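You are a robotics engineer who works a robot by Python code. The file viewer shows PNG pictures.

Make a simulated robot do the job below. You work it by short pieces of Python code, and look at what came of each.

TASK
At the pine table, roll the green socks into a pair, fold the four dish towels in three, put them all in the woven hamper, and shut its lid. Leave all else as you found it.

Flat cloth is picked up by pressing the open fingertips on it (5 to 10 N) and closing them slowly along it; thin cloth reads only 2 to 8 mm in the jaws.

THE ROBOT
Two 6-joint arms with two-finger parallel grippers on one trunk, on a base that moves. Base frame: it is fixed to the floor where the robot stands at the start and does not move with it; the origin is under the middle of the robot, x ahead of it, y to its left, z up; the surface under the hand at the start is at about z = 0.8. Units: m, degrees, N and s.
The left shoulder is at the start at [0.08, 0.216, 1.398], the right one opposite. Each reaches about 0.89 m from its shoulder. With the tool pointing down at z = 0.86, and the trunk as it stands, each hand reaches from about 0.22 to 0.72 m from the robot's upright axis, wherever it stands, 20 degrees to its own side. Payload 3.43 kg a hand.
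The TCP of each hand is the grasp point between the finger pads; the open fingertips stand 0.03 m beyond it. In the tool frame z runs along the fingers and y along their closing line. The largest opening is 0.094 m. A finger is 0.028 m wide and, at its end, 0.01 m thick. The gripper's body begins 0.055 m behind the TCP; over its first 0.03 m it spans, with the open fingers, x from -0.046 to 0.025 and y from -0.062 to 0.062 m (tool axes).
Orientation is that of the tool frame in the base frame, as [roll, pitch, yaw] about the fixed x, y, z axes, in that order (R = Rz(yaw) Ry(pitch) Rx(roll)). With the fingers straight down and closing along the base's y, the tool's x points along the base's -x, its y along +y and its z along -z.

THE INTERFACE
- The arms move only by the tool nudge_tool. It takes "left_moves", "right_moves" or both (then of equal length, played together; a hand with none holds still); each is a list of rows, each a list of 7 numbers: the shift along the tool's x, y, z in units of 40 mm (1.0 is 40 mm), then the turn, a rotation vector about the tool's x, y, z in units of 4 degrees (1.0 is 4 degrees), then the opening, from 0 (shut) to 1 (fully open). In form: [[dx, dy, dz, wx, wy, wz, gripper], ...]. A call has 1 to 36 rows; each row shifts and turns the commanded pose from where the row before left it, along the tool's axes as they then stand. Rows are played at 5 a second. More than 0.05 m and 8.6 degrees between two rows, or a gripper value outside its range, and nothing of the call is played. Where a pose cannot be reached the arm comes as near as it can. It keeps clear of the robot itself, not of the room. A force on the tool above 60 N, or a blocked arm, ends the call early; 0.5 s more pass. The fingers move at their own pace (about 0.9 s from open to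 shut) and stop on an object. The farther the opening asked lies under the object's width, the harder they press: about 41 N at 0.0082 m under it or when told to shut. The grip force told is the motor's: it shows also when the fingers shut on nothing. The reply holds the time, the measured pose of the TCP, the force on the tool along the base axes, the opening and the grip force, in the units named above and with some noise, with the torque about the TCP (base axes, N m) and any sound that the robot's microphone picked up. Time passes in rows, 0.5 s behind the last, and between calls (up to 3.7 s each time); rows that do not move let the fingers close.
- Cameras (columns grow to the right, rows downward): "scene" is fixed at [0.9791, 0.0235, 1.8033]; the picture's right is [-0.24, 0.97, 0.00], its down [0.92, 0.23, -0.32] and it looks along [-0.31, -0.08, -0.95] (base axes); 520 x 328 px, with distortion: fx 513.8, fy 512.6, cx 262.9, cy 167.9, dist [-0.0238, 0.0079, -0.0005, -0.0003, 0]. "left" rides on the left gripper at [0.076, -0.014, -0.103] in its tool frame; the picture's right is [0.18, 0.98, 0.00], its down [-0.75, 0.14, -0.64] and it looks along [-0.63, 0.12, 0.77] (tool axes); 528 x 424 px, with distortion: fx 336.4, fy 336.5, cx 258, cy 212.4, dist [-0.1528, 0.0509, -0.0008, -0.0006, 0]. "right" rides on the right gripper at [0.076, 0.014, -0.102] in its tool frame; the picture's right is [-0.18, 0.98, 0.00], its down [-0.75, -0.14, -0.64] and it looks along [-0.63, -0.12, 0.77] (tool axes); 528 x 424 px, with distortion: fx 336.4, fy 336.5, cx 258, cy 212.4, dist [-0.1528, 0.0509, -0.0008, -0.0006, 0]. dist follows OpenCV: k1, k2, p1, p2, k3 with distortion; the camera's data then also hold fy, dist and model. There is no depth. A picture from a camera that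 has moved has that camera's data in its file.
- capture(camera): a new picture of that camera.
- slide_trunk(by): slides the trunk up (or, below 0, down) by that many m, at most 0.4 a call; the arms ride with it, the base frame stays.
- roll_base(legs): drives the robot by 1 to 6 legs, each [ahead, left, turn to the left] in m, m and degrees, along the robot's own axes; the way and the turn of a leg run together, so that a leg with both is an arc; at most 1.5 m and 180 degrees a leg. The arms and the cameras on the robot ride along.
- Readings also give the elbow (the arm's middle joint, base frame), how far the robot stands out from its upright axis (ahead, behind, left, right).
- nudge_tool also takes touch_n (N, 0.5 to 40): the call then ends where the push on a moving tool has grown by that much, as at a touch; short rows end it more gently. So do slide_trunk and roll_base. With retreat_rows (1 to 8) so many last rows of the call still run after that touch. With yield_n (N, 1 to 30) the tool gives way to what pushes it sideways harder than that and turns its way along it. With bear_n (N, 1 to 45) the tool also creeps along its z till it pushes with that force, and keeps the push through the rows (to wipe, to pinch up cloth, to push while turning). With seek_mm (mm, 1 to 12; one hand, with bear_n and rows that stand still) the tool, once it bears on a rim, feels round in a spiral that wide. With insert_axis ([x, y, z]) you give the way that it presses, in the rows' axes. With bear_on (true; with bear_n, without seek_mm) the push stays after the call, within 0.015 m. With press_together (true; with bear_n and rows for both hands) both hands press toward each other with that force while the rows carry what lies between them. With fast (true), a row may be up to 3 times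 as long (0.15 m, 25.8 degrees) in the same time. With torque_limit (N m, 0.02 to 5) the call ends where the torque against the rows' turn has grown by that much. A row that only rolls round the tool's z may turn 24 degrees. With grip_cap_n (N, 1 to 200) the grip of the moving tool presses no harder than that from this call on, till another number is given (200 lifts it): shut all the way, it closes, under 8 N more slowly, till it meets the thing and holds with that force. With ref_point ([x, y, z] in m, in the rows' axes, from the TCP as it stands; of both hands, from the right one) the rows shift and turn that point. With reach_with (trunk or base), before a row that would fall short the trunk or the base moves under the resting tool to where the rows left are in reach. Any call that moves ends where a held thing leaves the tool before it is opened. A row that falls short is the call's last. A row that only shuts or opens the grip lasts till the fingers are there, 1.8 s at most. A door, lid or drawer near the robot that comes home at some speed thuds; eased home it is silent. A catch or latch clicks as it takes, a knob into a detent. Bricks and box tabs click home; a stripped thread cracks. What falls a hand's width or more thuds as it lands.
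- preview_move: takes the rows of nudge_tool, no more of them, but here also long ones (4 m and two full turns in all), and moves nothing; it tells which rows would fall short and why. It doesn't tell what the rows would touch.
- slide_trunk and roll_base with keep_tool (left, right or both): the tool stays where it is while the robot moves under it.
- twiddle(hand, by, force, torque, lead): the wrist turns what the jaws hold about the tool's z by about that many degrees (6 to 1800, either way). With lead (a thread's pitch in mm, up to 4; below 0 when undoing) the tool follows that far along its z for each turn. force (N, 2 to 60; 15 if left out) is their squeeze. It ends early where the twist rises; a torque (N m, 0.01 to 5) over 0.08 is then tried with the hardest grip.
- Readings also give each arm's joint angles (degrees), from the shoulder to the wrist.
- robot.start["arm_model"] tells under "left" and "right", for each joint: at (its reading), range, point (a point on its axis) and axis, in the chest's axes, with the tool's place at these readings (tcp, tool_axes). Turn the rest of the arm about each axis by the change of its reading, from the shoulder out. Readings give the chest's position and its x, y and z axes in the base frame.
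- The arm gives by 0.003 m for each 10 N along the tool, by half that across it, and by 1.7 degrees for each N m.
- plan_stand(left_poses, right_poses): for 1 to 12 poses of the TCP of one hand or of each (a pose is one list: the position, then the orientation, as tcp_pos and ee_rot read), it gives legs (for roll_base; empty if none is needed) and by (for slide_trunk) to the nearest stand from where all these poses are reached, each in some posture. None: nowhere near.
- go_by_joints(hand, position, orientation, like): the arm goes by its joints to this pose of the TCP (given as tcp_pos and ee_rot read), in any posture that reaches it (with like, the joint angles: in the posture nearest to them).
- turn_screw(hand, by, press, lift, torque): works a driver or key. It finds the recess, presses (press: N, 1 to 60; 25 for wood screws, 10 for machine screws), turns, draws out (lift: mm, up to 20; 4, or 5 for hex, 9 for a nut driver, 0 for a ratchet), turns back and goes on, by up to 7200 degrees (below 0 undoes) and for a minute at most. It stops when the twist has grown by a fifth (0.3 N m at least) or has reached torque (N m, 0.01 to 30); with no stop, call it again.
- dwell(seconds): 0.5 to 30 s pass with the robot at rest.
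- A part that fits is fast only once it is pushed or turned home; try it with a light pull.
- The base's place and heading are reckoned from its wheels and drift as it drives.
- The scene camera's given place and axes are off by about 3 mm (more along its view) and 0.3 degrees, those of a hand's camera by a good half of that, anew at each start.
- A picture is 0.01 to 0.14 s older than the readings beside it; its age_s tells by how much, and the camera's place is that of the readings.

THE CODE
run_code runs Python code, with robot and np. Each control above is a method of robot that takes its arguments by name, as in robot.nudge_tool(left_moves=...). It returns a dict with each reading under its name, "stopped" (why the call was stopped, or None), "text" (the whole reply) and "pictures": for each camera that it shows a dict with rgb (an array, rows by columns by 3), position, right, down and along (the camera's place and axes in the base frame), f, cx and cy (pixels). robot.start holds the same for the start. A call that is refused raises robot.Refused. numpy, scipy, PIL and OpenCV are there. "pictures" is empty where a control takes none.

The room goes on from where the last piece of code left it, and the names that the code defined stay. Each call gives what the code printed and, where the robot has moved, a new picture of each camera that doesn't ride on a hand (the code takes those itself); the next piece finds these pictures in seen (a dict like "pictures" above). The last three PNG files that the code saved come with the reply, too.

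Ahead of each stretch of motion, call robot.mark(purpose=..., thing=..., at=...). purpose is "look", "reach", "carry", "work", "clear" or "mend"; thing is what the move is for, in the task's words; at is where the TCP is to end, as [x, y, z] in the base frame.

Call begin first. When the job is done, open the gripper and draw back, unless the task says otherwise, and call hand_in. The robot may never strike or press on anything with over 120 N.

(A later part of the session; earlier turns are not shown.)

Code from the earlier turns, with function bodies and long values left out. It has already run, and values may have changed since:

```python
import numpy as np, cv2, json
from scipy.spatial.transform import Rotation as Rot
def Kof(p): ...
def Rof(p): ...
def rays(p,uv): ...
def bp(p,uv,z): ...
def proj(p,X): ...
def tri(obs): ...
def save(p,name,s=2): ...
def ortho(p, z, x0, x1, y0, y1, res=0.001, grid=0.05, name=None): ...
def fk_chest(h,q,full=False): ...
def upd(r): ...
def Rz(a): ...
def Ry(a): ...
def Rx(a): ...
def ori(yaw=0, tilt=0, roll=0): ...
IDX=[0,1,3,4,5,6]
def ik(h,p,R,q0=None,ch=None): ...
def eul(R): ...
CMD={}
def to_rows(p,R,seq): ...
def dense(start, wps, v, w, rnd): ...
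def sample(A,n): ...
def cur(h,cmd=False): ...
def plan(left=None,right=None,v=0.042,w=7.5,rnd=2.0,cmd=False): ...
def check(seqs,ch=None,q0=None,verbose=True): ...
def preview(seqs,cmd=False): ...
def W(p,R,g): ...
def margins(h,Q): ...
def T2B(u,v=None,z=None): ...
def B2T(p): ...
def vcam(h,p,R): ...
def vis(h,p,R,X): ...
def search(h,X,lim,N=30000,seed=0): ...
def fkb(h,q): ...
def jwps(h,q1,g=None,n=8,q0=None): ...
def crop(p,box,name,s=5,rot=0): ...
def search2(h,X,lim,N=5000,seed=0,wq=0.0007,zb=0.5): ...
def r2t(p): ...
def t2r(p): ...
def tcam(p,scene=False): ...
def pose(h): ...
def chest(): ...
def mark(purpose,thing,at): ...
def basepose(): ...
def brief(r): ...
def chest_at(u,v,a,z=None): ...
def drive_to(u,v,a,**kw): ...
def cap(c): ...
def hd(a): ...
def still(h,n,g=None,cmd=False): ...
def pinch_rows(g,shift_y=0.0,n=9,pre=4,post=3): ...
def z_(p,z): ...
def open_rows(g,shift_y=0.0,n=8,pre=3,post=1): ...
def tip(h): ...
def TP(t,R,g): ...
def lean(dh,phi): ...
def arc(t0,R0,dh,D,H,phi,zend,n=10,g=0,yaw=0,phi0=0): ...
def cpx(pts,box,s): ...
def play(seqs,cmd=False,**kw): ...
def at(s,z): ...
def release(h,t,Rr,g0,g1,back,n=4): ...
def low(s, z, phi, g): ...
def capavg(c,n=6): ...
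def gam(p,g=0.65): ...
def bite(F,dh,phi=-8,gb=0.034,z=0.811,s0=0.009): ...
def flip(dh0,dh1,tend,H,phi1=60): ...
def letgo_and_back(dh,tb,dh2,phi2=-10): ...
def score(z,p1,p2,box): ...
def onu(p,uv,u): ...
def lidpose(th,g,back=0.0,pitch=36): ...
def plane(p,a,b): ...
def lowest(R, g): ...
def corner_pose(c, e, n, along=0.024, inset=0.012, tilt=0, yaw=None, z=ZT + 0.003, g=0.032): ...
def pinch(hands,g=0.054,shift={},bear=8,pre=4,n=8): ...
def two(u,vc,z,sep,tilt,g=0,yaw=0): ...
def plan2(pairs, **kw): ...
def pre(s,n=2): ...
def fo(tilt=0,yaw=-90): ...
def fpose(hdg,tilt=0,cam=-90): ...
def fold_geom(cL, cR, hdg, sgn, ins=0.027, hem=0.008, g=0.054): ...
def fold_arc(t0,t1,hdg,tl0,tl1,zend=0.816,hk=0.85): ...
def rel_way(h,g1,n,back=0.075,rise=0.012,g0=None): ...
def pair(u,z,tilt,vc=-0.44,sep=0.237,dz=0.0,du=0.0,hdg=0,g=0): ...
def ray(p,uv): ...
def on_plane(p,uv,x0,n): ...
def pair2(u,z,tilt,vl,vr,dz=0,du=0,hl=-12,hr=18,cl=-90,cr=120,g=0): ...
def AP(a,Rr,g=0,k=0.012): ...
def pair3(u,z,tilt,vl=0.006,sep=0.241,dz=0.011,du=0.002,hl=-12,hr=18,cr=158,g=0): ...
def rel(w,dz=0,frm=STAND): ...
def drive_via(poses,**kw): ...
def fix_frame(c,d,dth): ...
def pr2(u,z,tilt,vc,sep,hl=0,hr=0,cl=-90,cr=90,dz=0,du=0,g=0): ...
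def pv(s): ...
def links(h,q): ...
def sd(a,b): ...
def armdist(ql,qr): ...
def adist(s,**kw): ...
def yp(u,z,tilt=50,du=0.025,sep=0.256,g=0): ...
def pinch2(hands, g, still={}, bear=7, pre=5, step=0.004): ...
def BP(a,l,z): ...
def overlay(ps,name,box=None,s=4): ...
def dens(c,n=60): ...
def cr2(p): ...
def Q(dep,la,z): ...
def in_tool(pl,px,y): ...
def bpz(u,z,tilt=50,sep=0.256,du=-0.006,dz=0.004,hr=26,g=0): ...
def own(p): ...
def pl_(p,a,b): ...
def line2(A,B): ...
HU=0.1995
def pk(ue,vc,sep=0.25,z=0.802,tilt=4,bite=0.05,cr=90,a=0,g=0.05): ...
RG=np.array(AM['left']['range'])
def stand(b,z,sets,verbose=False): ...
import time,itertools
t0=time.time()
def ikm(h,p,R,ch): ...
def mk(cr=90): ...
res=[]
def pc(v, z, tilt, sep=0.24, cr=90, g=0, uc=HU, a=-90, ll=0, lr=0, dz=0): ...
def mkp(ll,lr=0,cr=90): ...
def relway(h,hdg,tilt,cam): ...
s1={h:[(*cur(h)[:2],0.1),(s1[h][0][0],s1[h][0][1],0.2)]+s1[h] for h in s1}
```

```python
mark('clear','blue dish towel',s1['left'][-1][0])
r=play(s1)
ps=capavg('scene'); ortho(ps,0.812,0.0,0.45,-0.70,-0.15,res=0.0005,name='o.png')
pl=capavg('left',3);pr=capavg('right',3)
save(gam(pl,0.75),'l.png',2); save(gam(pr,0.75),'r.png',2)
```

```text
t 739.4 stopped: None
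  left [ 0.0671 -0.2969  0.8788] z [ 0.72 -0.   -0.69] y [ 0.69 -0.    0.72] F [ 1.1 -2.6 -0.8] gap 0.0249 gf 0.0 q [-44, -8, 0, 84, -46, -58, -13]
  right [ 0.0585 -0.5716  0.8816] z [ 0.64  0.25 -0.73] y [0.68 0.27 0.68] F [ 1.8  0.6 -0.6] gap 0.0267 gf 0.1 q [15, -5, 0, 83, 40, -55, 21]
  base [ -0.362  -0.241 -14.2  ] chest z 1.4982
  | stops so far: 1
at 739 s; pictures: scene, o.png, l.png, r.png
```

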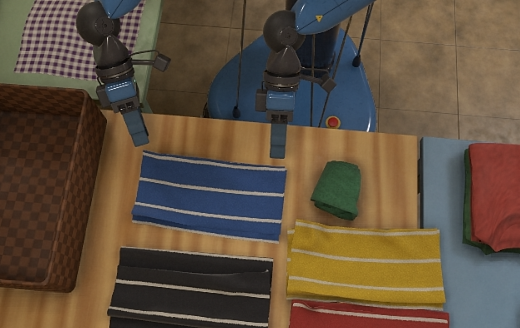

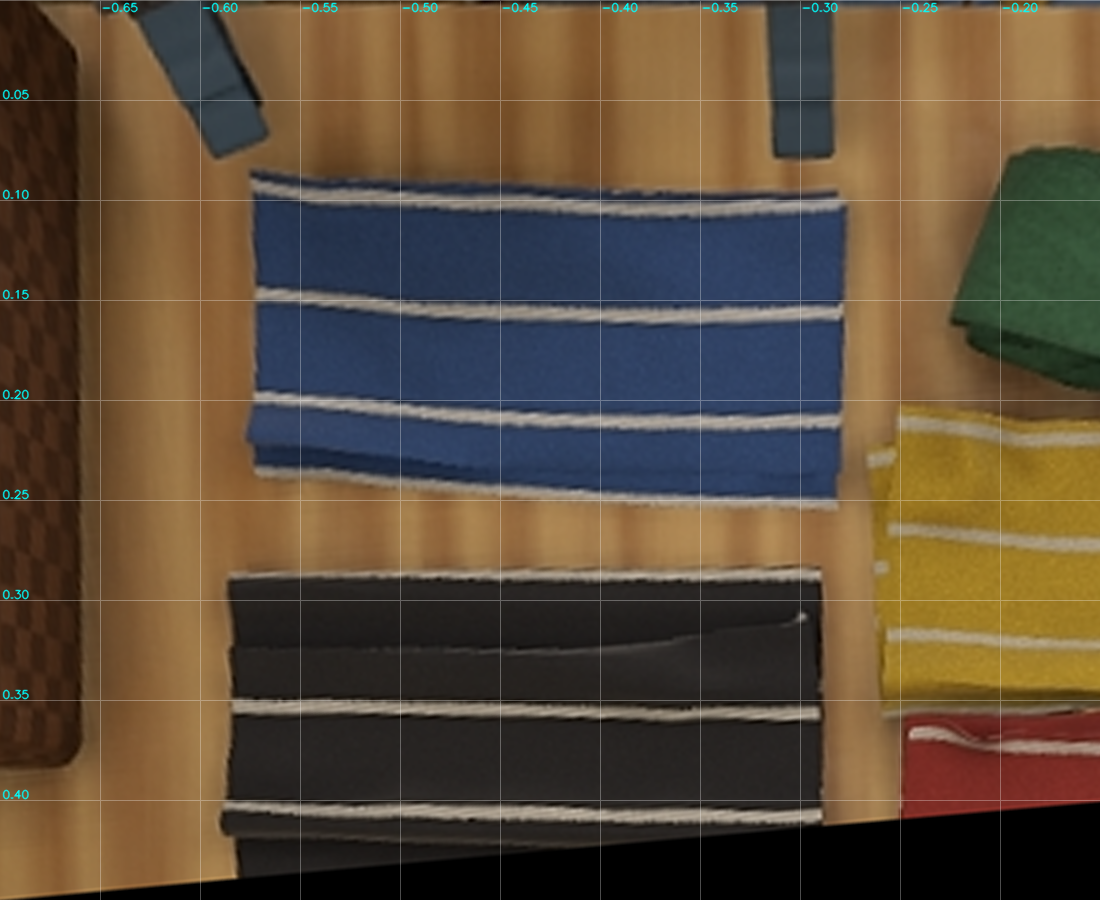

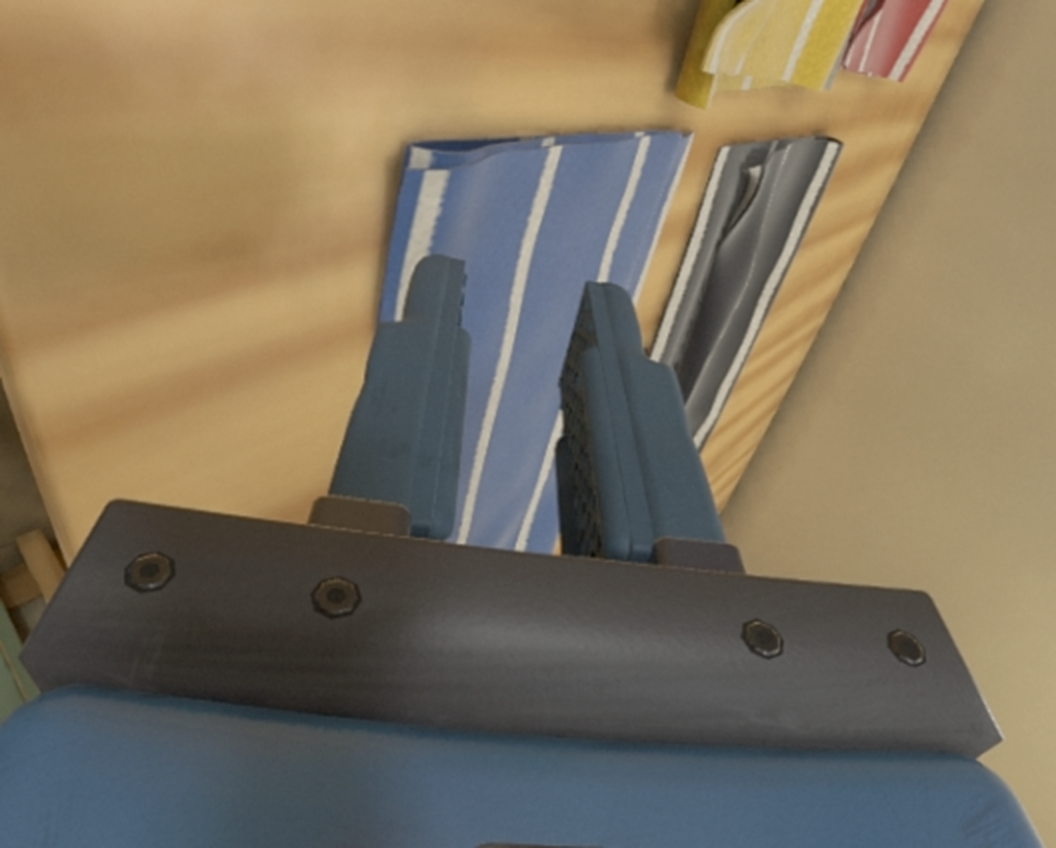

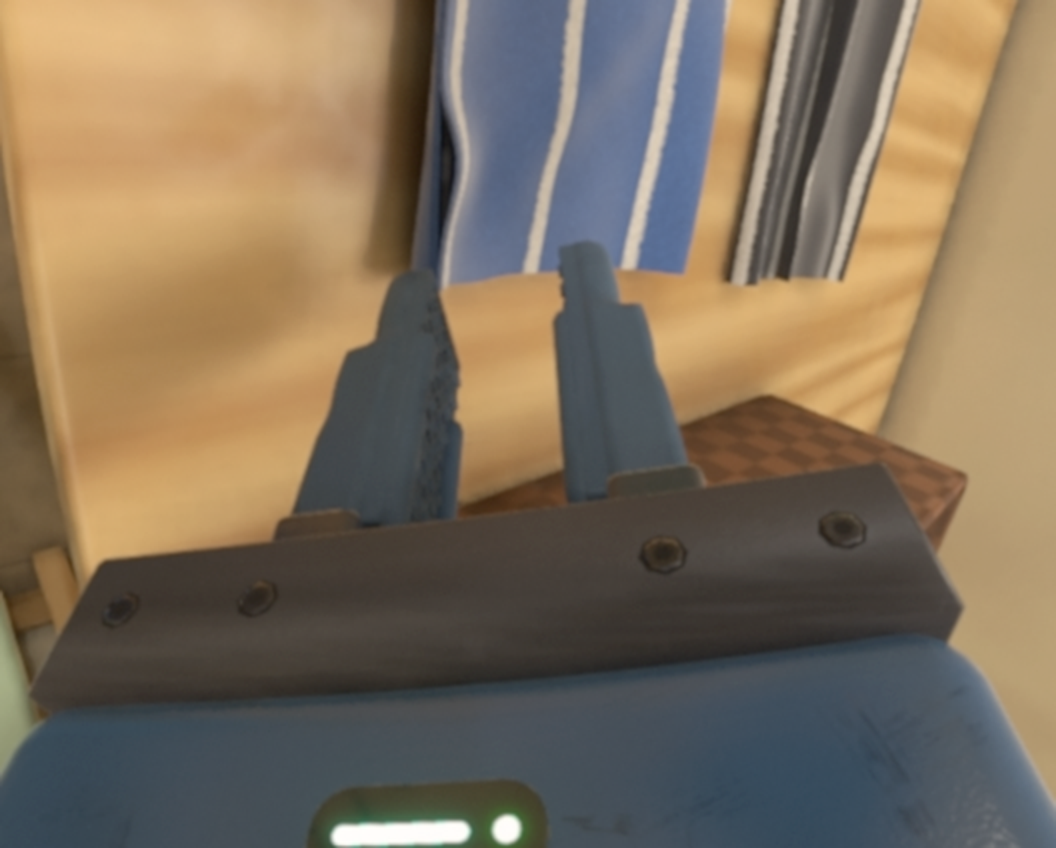

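```python
PK=dict(ue=0.0915,vc=-0.4265,sep=0.243,a=-2.1,tilt=3)
L,Rr=pk(z=0.893,**PK)
s=plan(left=[L],right=[TP([0.10,-0.54,0.895],fpose(8,20,0),0.4),Rr],v=0.03,w=8,rnd=1.5)
check(s); print(adist(s))
mark('reach','blue dish towel',pk(z=0.806,**PK)[0][0])
r=play(s)
r=upd(robot.slide_trunk(by=-0.058)); CMD.clear(); brief(r)
ps=capavg('scene'); pl=capavg('left',3);pr=capavg('right',3)
overlay(ps,'s.png',(60,60,360,300))
save(gam(pl,0.75),'l.png',2); save(gam(pr,0.75),'r.png',2)
```

```text
left 22 rows; worst err 0.0000 at 1 qmin [-44.  -8.   0.  82. -46. -90. -55.] qmax [-22.  10.   0.  90.  -2. -58. -13.] end [-22.  10.   0.  82.  -2. -90. -55.]
right 22 rows; worst err 0.0000 at 0 qmin [ -4.  -5.   0.  78.   0. -89. -98.] qmax [ 15.  14.   0.  90.  39. -56.  20.] end [ -4.  14.   0.  78.   0. -89. -98.]
[0.286, 0.284, 0.281, 0.277, 0.273, 0.269, 0.264, 0.259, 0.254, 0.249, 0.245, 0.244, 0.245, 0.245, 0.245, 0.245, 0.245, 0.245, 0.244, 0.244, 0.242, 0.241]
t 744.3 stopped: None
  left [ 0.1161 -0.3051  0.9227] z [ 0.05 -0.   -1.  ] y [ 1.   -0.03  0.05] F [ 0.2 -2.3 -1. ] gap 0.0499 gf 0.0 q [-22, 10, 0, 82, -2, -90, -55]
  right [ 0.1067 -0.5477  0.9232] z [ 0.05 -0.01 -1.  ] y [-1.    0.03 -0.05] F [-1.3 -1.2 -1.3] gap 0.0496 gf 0.1 q [-4, 14, 0, 78, 0, -89, -98]
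  base [ -0.362  -0.241 -14.2  ] chest z 1.4982
  | stops so far: 1
t 745.5 stopped: None
  left [ 0.1154 -0.3052  0.8649] z [ 0.05  0.   -1.  ] y [ 1.   -0.03  0.05] F [ 1.2 -1.9  1. ] gap 0.0499 gf 0.1 q [-22, 10, 0, 82, -2, -90, -55]
  right [ 0.1068 -0.5479  0.8654] z [ 0.05 -0.   -1.  ] y [-1.    0.03 -0.05] F [-0.5 -0.9  0.3] gap 0.0496 gf 0.1 q [-4, 14, 0, 78, 0, -89, -98]
  base [ -0.362  -0.241 -14.2  ] chest z 1.4405
  | stops so far: 1
at 746 s; pictures: scene, s.png, l.png, r.png
```

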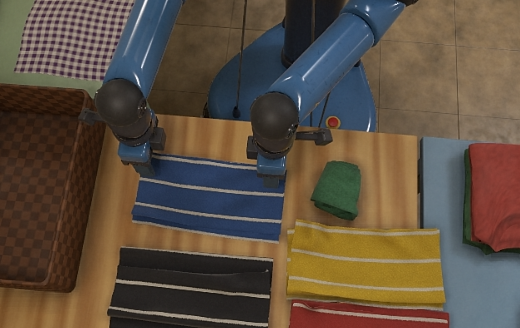

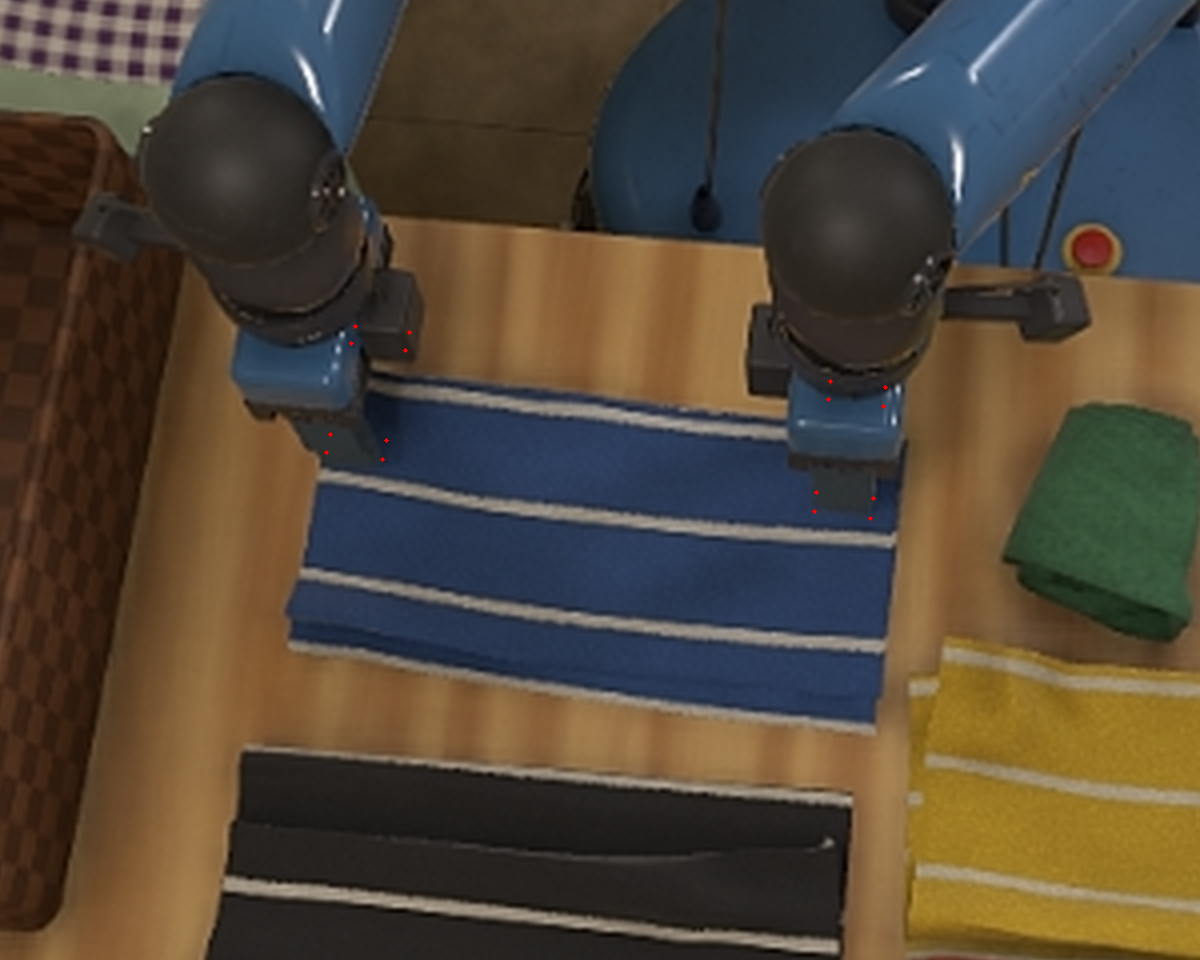

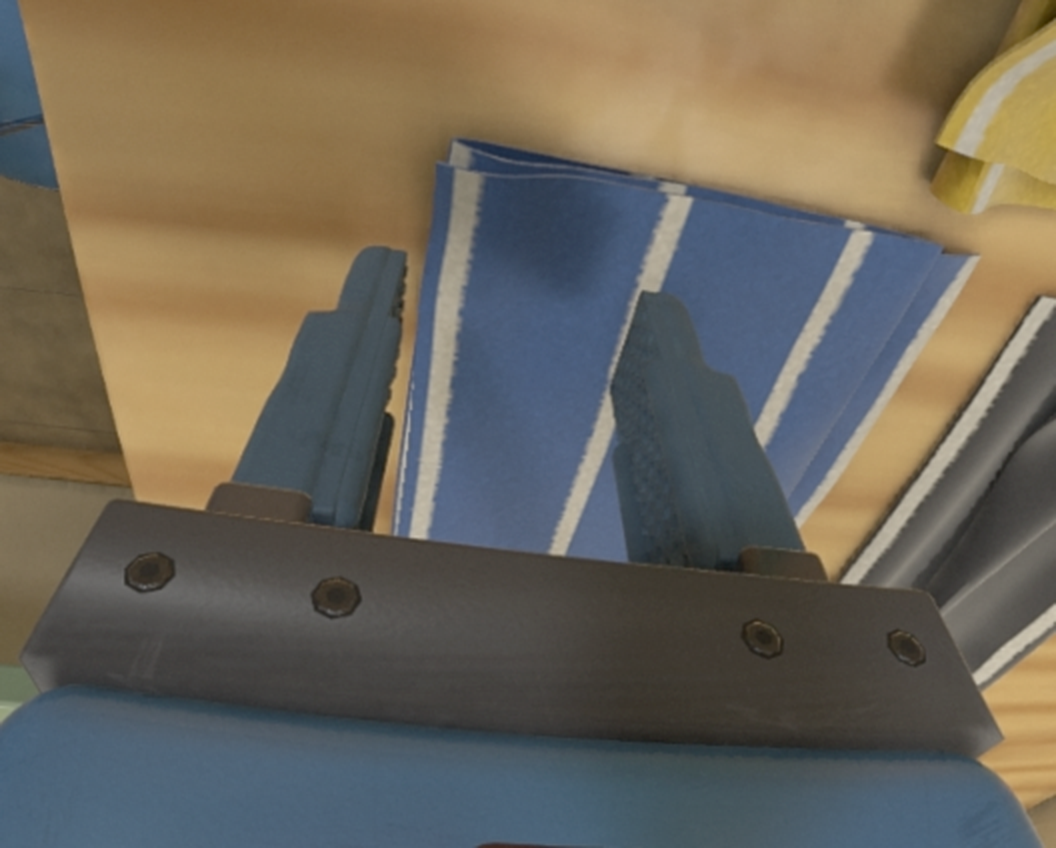

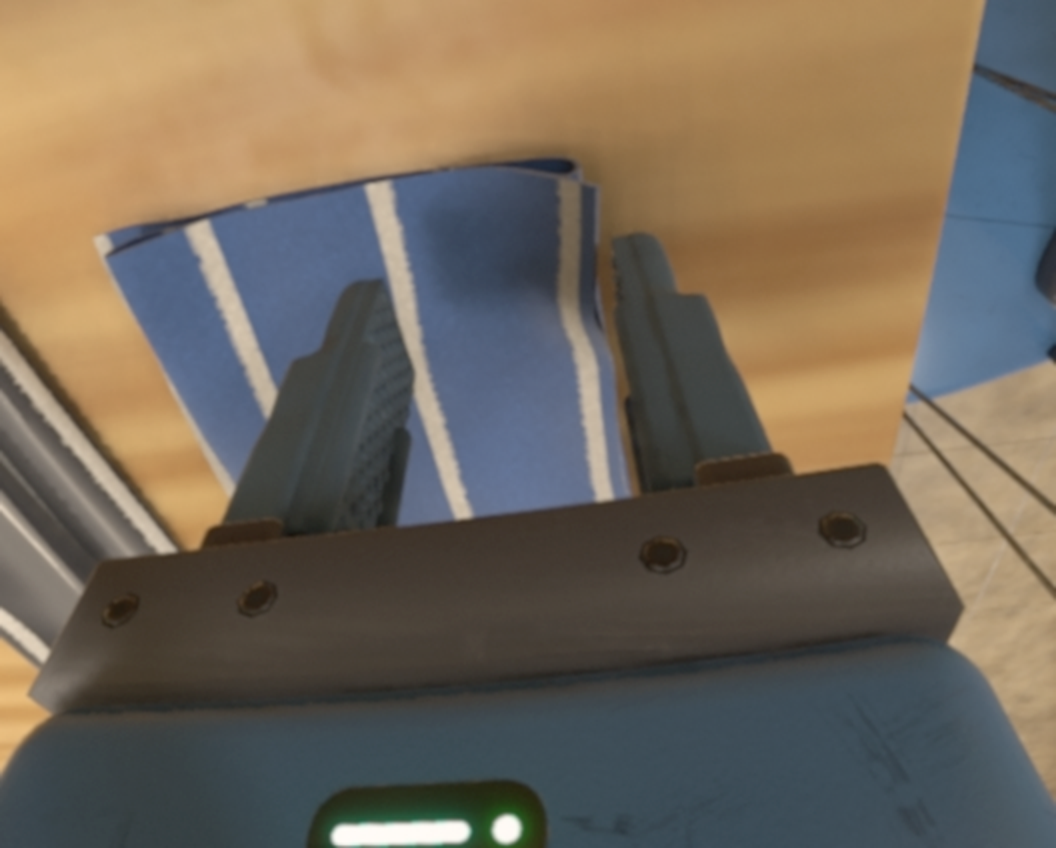

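```python
print('L edge',[bp(pl,(x/2,y/2),0.809)[0].round(4) for x,y in [(453,140),(437,165),(424,270),(410,380),(395,530)]])
print('R edge',[bp(pr,(x/2,y/2),0.811)[0].round(4) for x,y in [(578,163),(598,186),(600,280),(612,350),(632,490)]])
prO=own(pr); psO=own(ps)
A=pl_(prO,(975/2,68/2),(1056/2,106/2)); B=pl_(psO,(60+706/4,60+190/4),(60+722/4,60+0/4))
print(line2(A,B))
A=pl_(prO,(903/2,412/2),(1056/2,593/2)); B=pl_(psO,(60+1005/4,60+262/4),(60+1005/4,60+210/4))
print(line2(A,B))
A=pl_(prO,(910/2,387/2),(1056/2,510/2)); B=pl_(psO,(60+1037/4,60+265/4),(60+1078/4,60+130/4))
print(line2(A,B))
```

```text
L edge [array([ 0.0991, -0.2766,  0.809 ]), array([ 0.096, -0.283,  0.809]), array([ 0.0951, -0.311 ,  0.809 ]), array([ 0.0936, -0.3468,  0.809 ]), array([ 0.0919, -0.4135,  0.809 ])]
R edge [array([ 0.0899, -0.5707,  0.811 ]), array([ 0.0862, -0.5643,  0.811 ]), array([ 0.0894, -0.5395,  0.811 ]), array([ 0.0892, -0.5174,  0.811 ]), array([ 0.0896, -0.4612,  0.811 ])]
([array([ 0.16 , -0.167,  0.3  ]), array([ 0.145, -0.162,  0.4  ]), array([ 0.116, -0.153,  0.6  ]), array([ 0.086, -0.144,  0.8  ])], np.float64(31.137821776724138))
([array([0.219, 0.105, 0.3  ]), array([0.213, 0.093, 0.4  ]), array([0.2 , 0.07, 0.6 ]), array([0.187, 0.048, 0.8  ])], np.float64(56.69193213440251))
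([array([0.222, 0.102, 0.3  ]), array([0.18 , 0.103, 0.4  ]), array([0.096, 0.103, 0.6  ]), array([0.012, 0.104, 0.8  ])], np.float64(36.04345453350837))
at 746 s; pictures: none, as the robot has not moved
```

```python
PK=dict(ue=0.0908,vc=-0.4255,sep=0.243,a=-1.9,tilt=3)
L,Rr=pk(z=0.808,**PK)
s=plan2([(L,Rr)],v=0.009,rnd=1.0)
r=play(s)
g=0.05
rows=[[0,0,0,0,0,0,g/0.094]]*5
r=upd(robot.nudge_tool(left_moves=rows,right_moves=rows,bear_n=6)); CMD.clear(); brief(r)
print(tip('left'),tip('right'))
pl=capavg('left',3);pr=capavg('right',3)
crop(gam(pl,0.7),(130,70,430,270),'l.png',4); crop(gam(pr,0.7),(100,70,400,270),'r.png',4)
```

```text
t 747.1 stopped: None
  left [ 0.1146 -0.3039  0.8381] z [ 0.05 -0.   -1.  ] y [ 1.   -0.04  0.05] F [ 1.2 -1.5 -0.4] gap 0.0499 gf 0.1 q [-22, 11, 0, 77, -2, -86, -55]
  right [ 0.1065 -0.5467  0.8375] z [ 0.05 -0.   -1.  ] y [-1.    0.03 -0.05] F [-0.9 -1.6  0.5] gap 0.0496 gf 0.1 q [-4, 14, 0, 72, 0, -84, -98]
  base [ -0.362  -0.241 -14.2  ] chest z 1.4405
  | stops so far: 1
t 748.5 stopped: None
  left [ 0.1152 -0.3042  0.8325] z [ 0.05 -0.   -1.  ] y [ 1.   -0.04  0.05] F [0.2 0.3 4.8] gap 0.0496 gf 0.1 q [-22, 11, 0, 76, -2, -84, -55]
  right [ 0.1067 -0.5467  0.8319] z [ 0.06 -0.   -1.  ] y [-1.    0.03 -0.06] F [-1.6 -0.1  4.5] gap 0.0496 gf 0.0 q [-4, 15, 0, 70, 0, -82, -98]
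  base [ -0.362  -0.241 -14.2  ] chest z 1.4406
  | stops so far: 1
[ 0.1168 -0.3042  0.8025] [ 0.1083 -0.5468  0.8019]
at 748 s; pictures: scene, l.png, r.png
```

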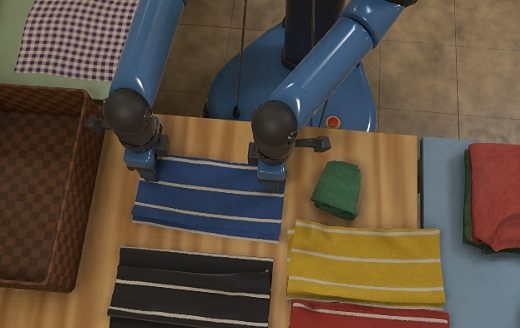

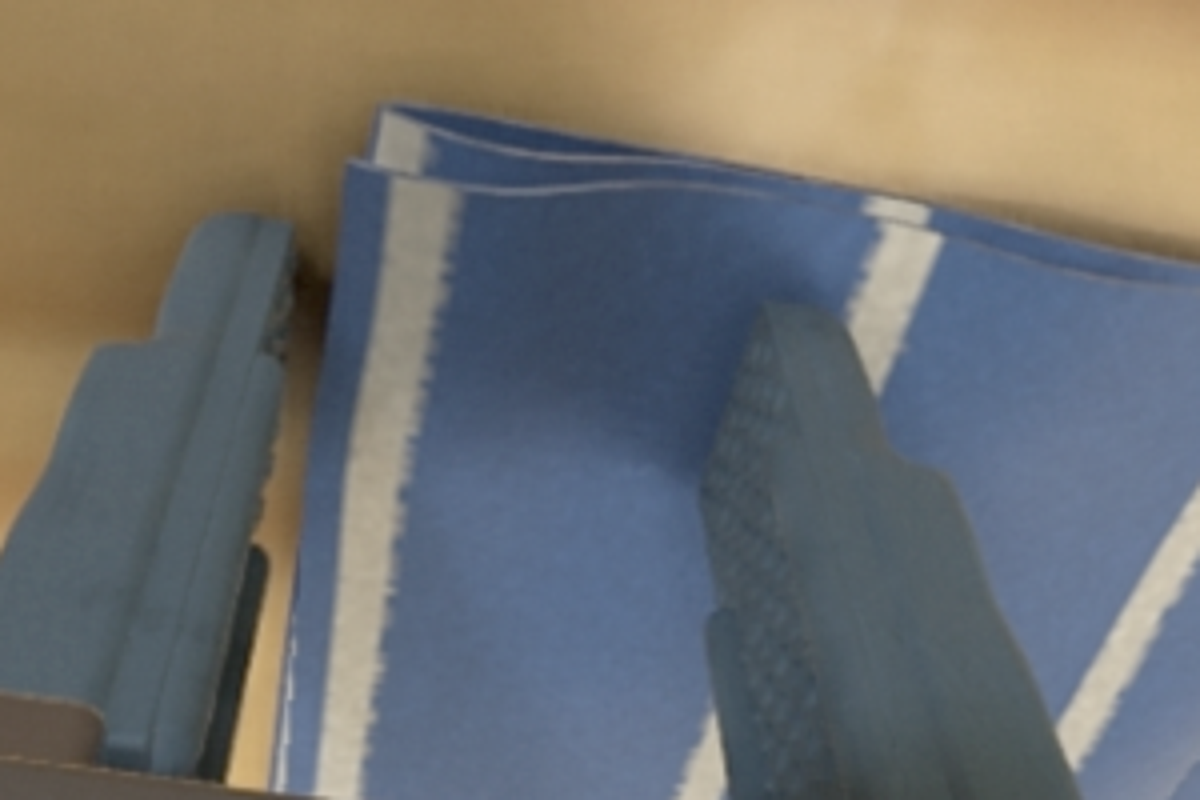

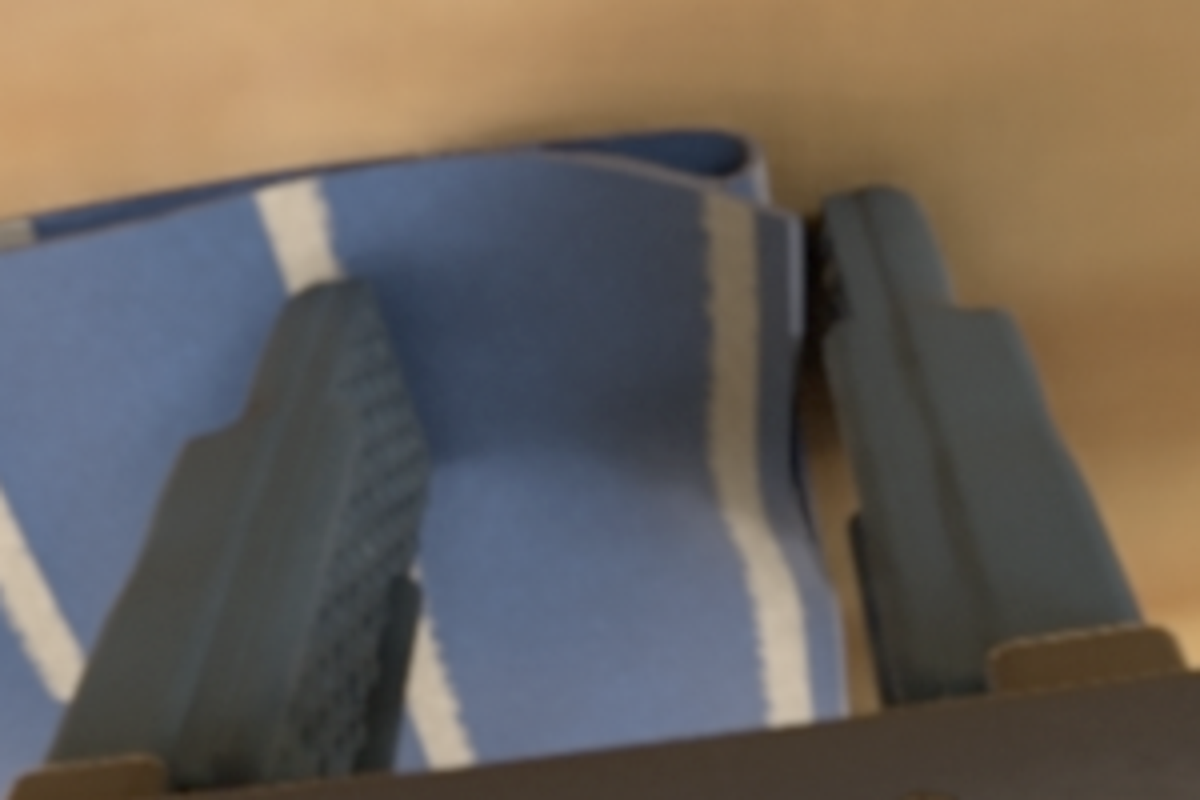

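```python
r=pinch2(['left','right'],0.0497,still={'left':1,'right':-1},bear=6,pre=1,step=0.005)
print(tip('left'),tip('right'))
pl=capavg('left',3);pr=capavg('right',3)
crop(gam(pl,0.7),(130,70,430,270),'l.png',4); crop(gam(pr,0.7),(100,70,400,270),'r.png',4)
crop(cap('scene'),(100,110,320,260),'s.png',5)
```

```text
t 751.4 stopped: None
  left [ 0.1378 -0.3058  0.8335] z [ 0.05 -0.   -1.  ] y [ 1.   -0.04  0.05] F [-1.6 -2.4  6. ] gap 0.0067 gf 18.3 q [-21, 14, 0, 71, -2, -83, -57]
  right [ 0.1301 -0.547   0.8337] z [ 0.05 -0.   -1.  ] y [-1.    0.03 -0.05] F [-1.   0.8  3.4] gap 0.0064 gf 11.0 q [-5, 19, 0, 64, 0, -81, -98]
  base [ -0.362  -0.241 -14.2  ] chest z 1.4405
  | stops so far: 1
[ 0.1393 -0.3058  0.8035] [ 0.1317 -0.547   0.8037]
at 752 s; pictures: scene, l.png, r.png, s.png
```

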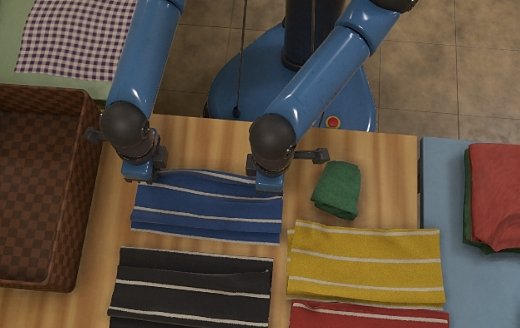

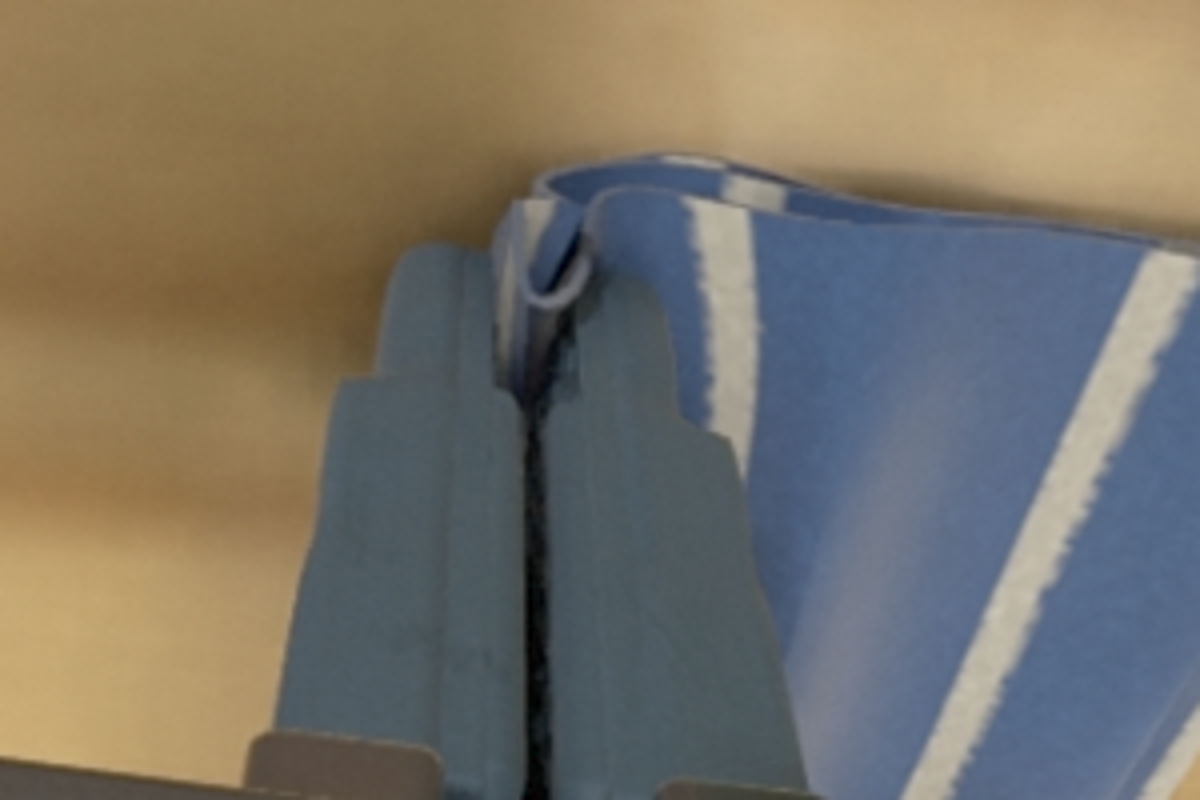

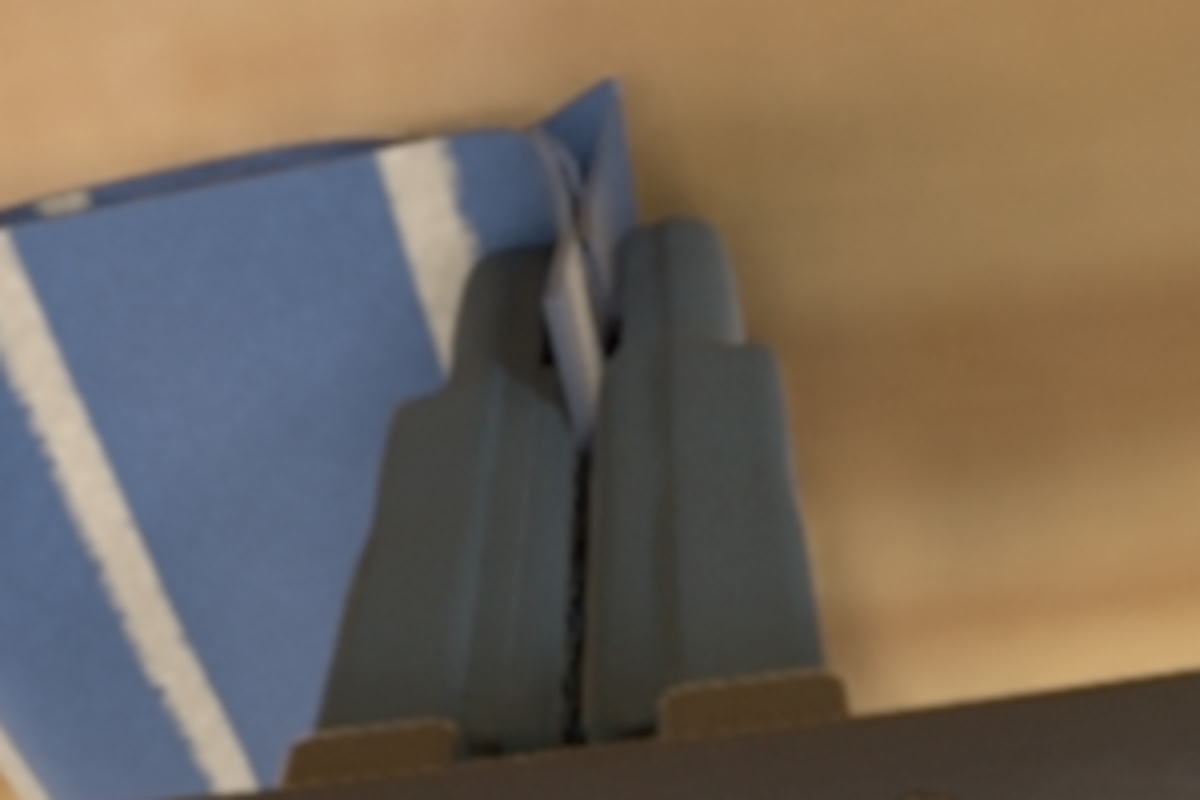

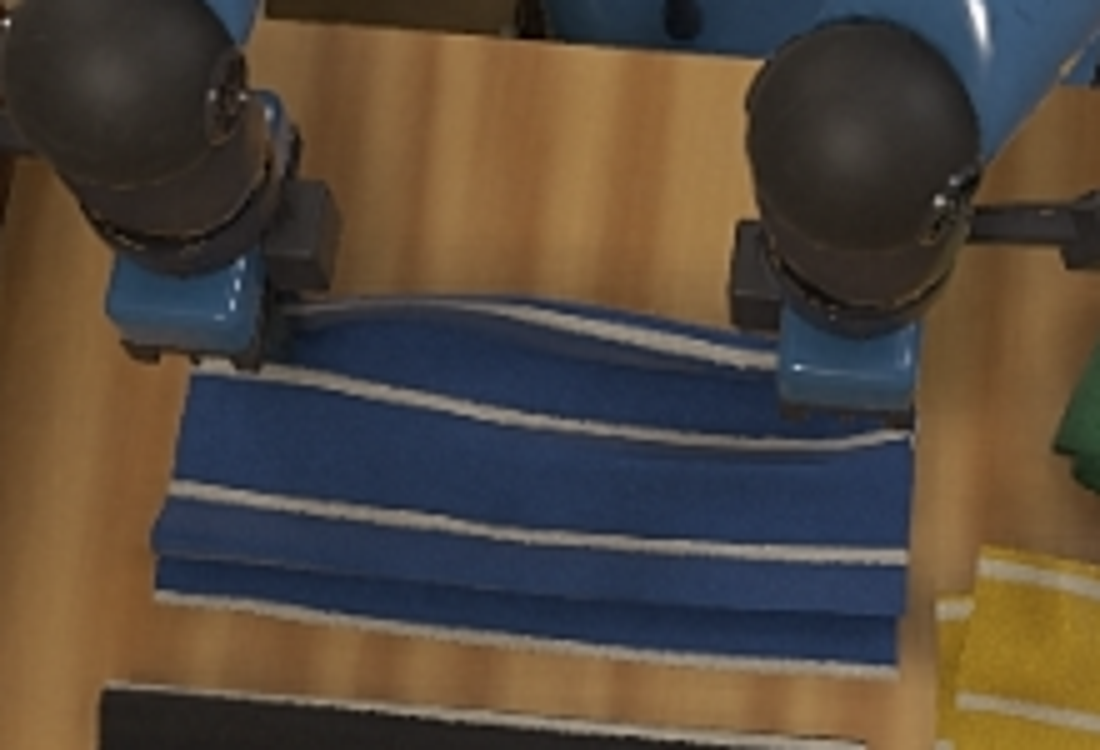

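```python
tl,tr=tip('left'),tip('right'); AH=-1.9
def hold(dl,tilt,a=AH,dsep=0): 
    e=hd(a+90)
    return TP(tl+dl+e*dsep/2,fpose(a,tilt,-90),0),TP(tr+dl-e*dsep/2,fpose(a,tilt,90),0)
s=pre(plan2([hold(np.array([0.008,0,0.05]),6)],v=0.012,rnd=1.0),2)
mark('carry','blue dish towel',np.array([0.32,-0.745,0.85]))
r=play(s)
pl=capavg('left',3);pr=capavg('right',3)
save(gam(pl,0.7),'l.png',2); save(gam(pr,0.7),'r.png',2)
crop(cap('scene'),(100,110,320,260),'s.png',5)
```

```text
t 753.4 stopped: None
  left [ 0.1444 -0.3046  0.8811] z [ 0.1  0.  -1. ] y [ 0.99 -0.03  0.1 ] F [ 0.1 -1.4 -1.3] gap 0.0061 gf 15.9 q [-21, 13, 0, 82, -3, -90, -57]
  right [ 0.1361 -0.547   0.8811] z [ 0.1  0.  -1. ] y [-0.99  0.04 -0.1 ] F [-0.2 -1.4 -1.9] gap 0.0064 gf 10.7 q [-5, 17, 0, 76, 1, -87, -98]
  base [ -0.362  -0.241 -14.2  ] chest z 1.4405
  | stops so far: 1
at 754 s; pictures: scene, l.png, r.png, s.png
```

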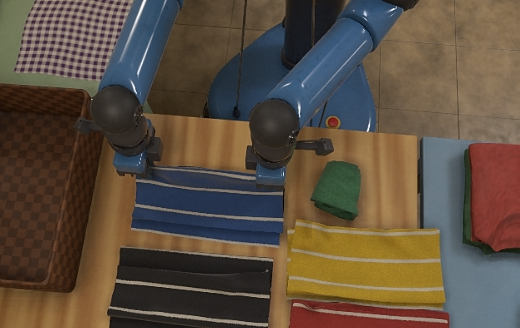

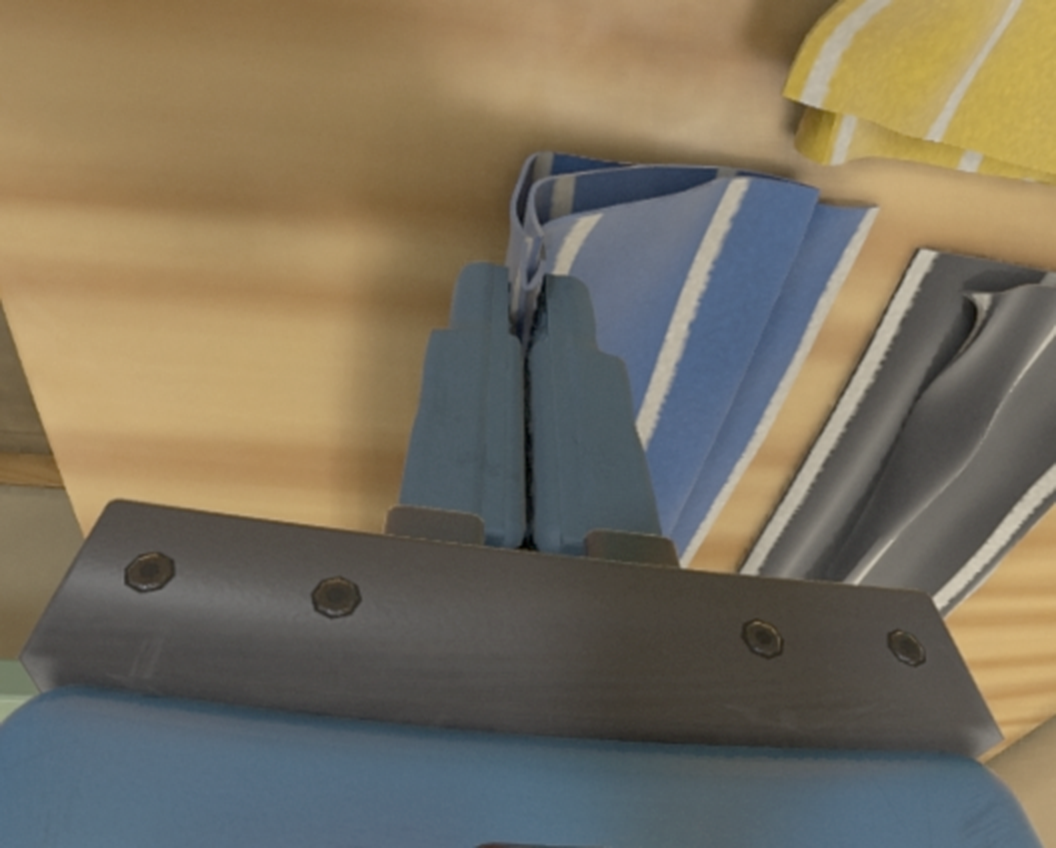

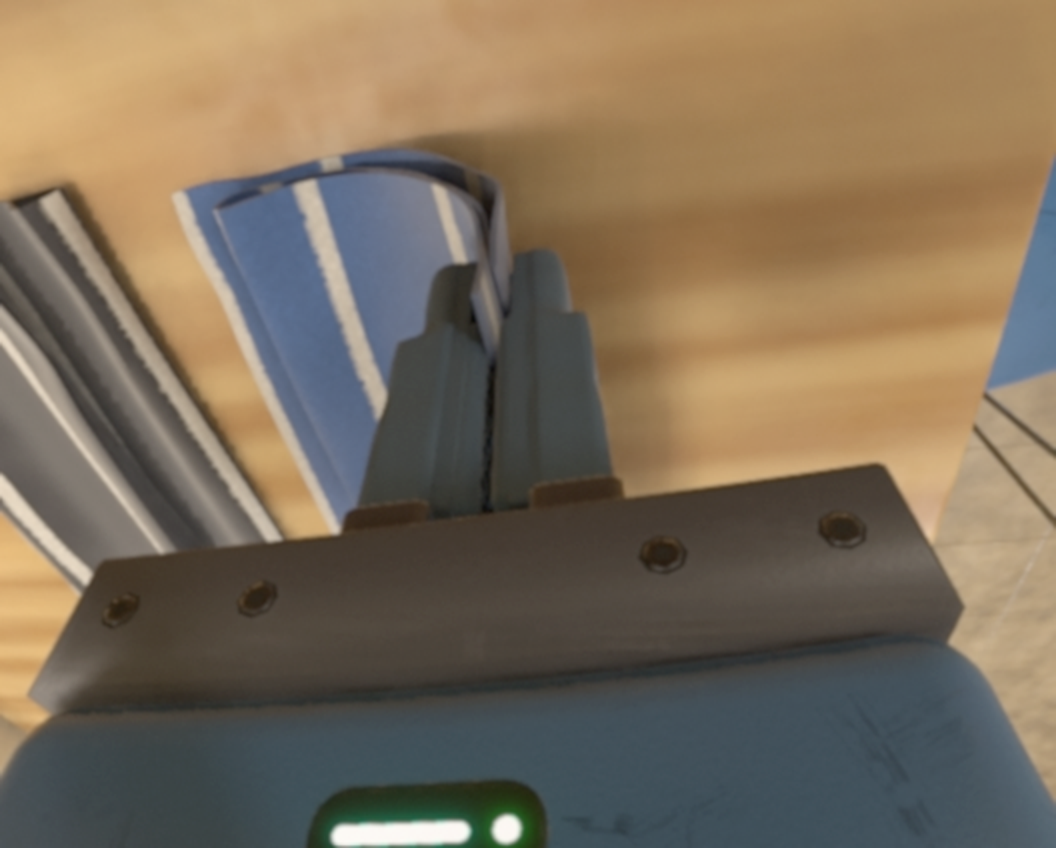

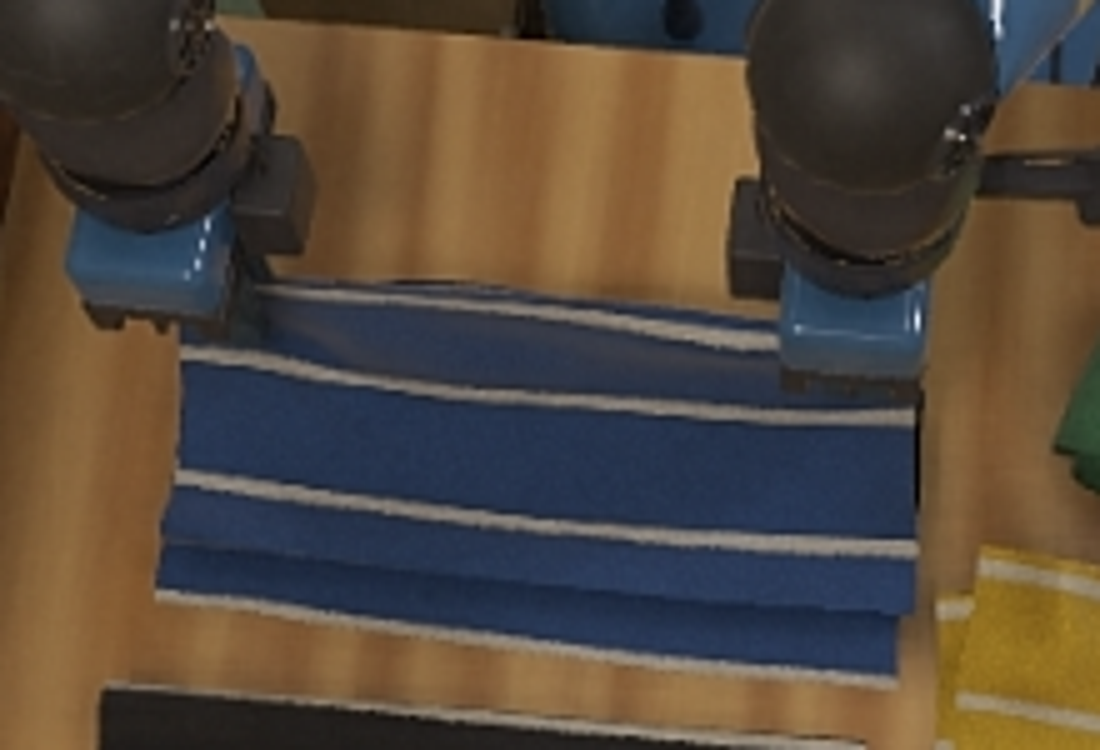

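```python
pl=capavg('left',8);pr=capavg('right',8)
crop(gam(pl,0.65),(235,65,345,185),'l.png',9); crop(gam(pr,0.65),(180,65,290,185),'r.png',9)
ortho(capavg('scene'),0.806,0.05,0.35,-0.65,-0.22,res=0.0004,name='o.png');
```

```text
at 754 s; pictures: l.png, r.png, o.png
```

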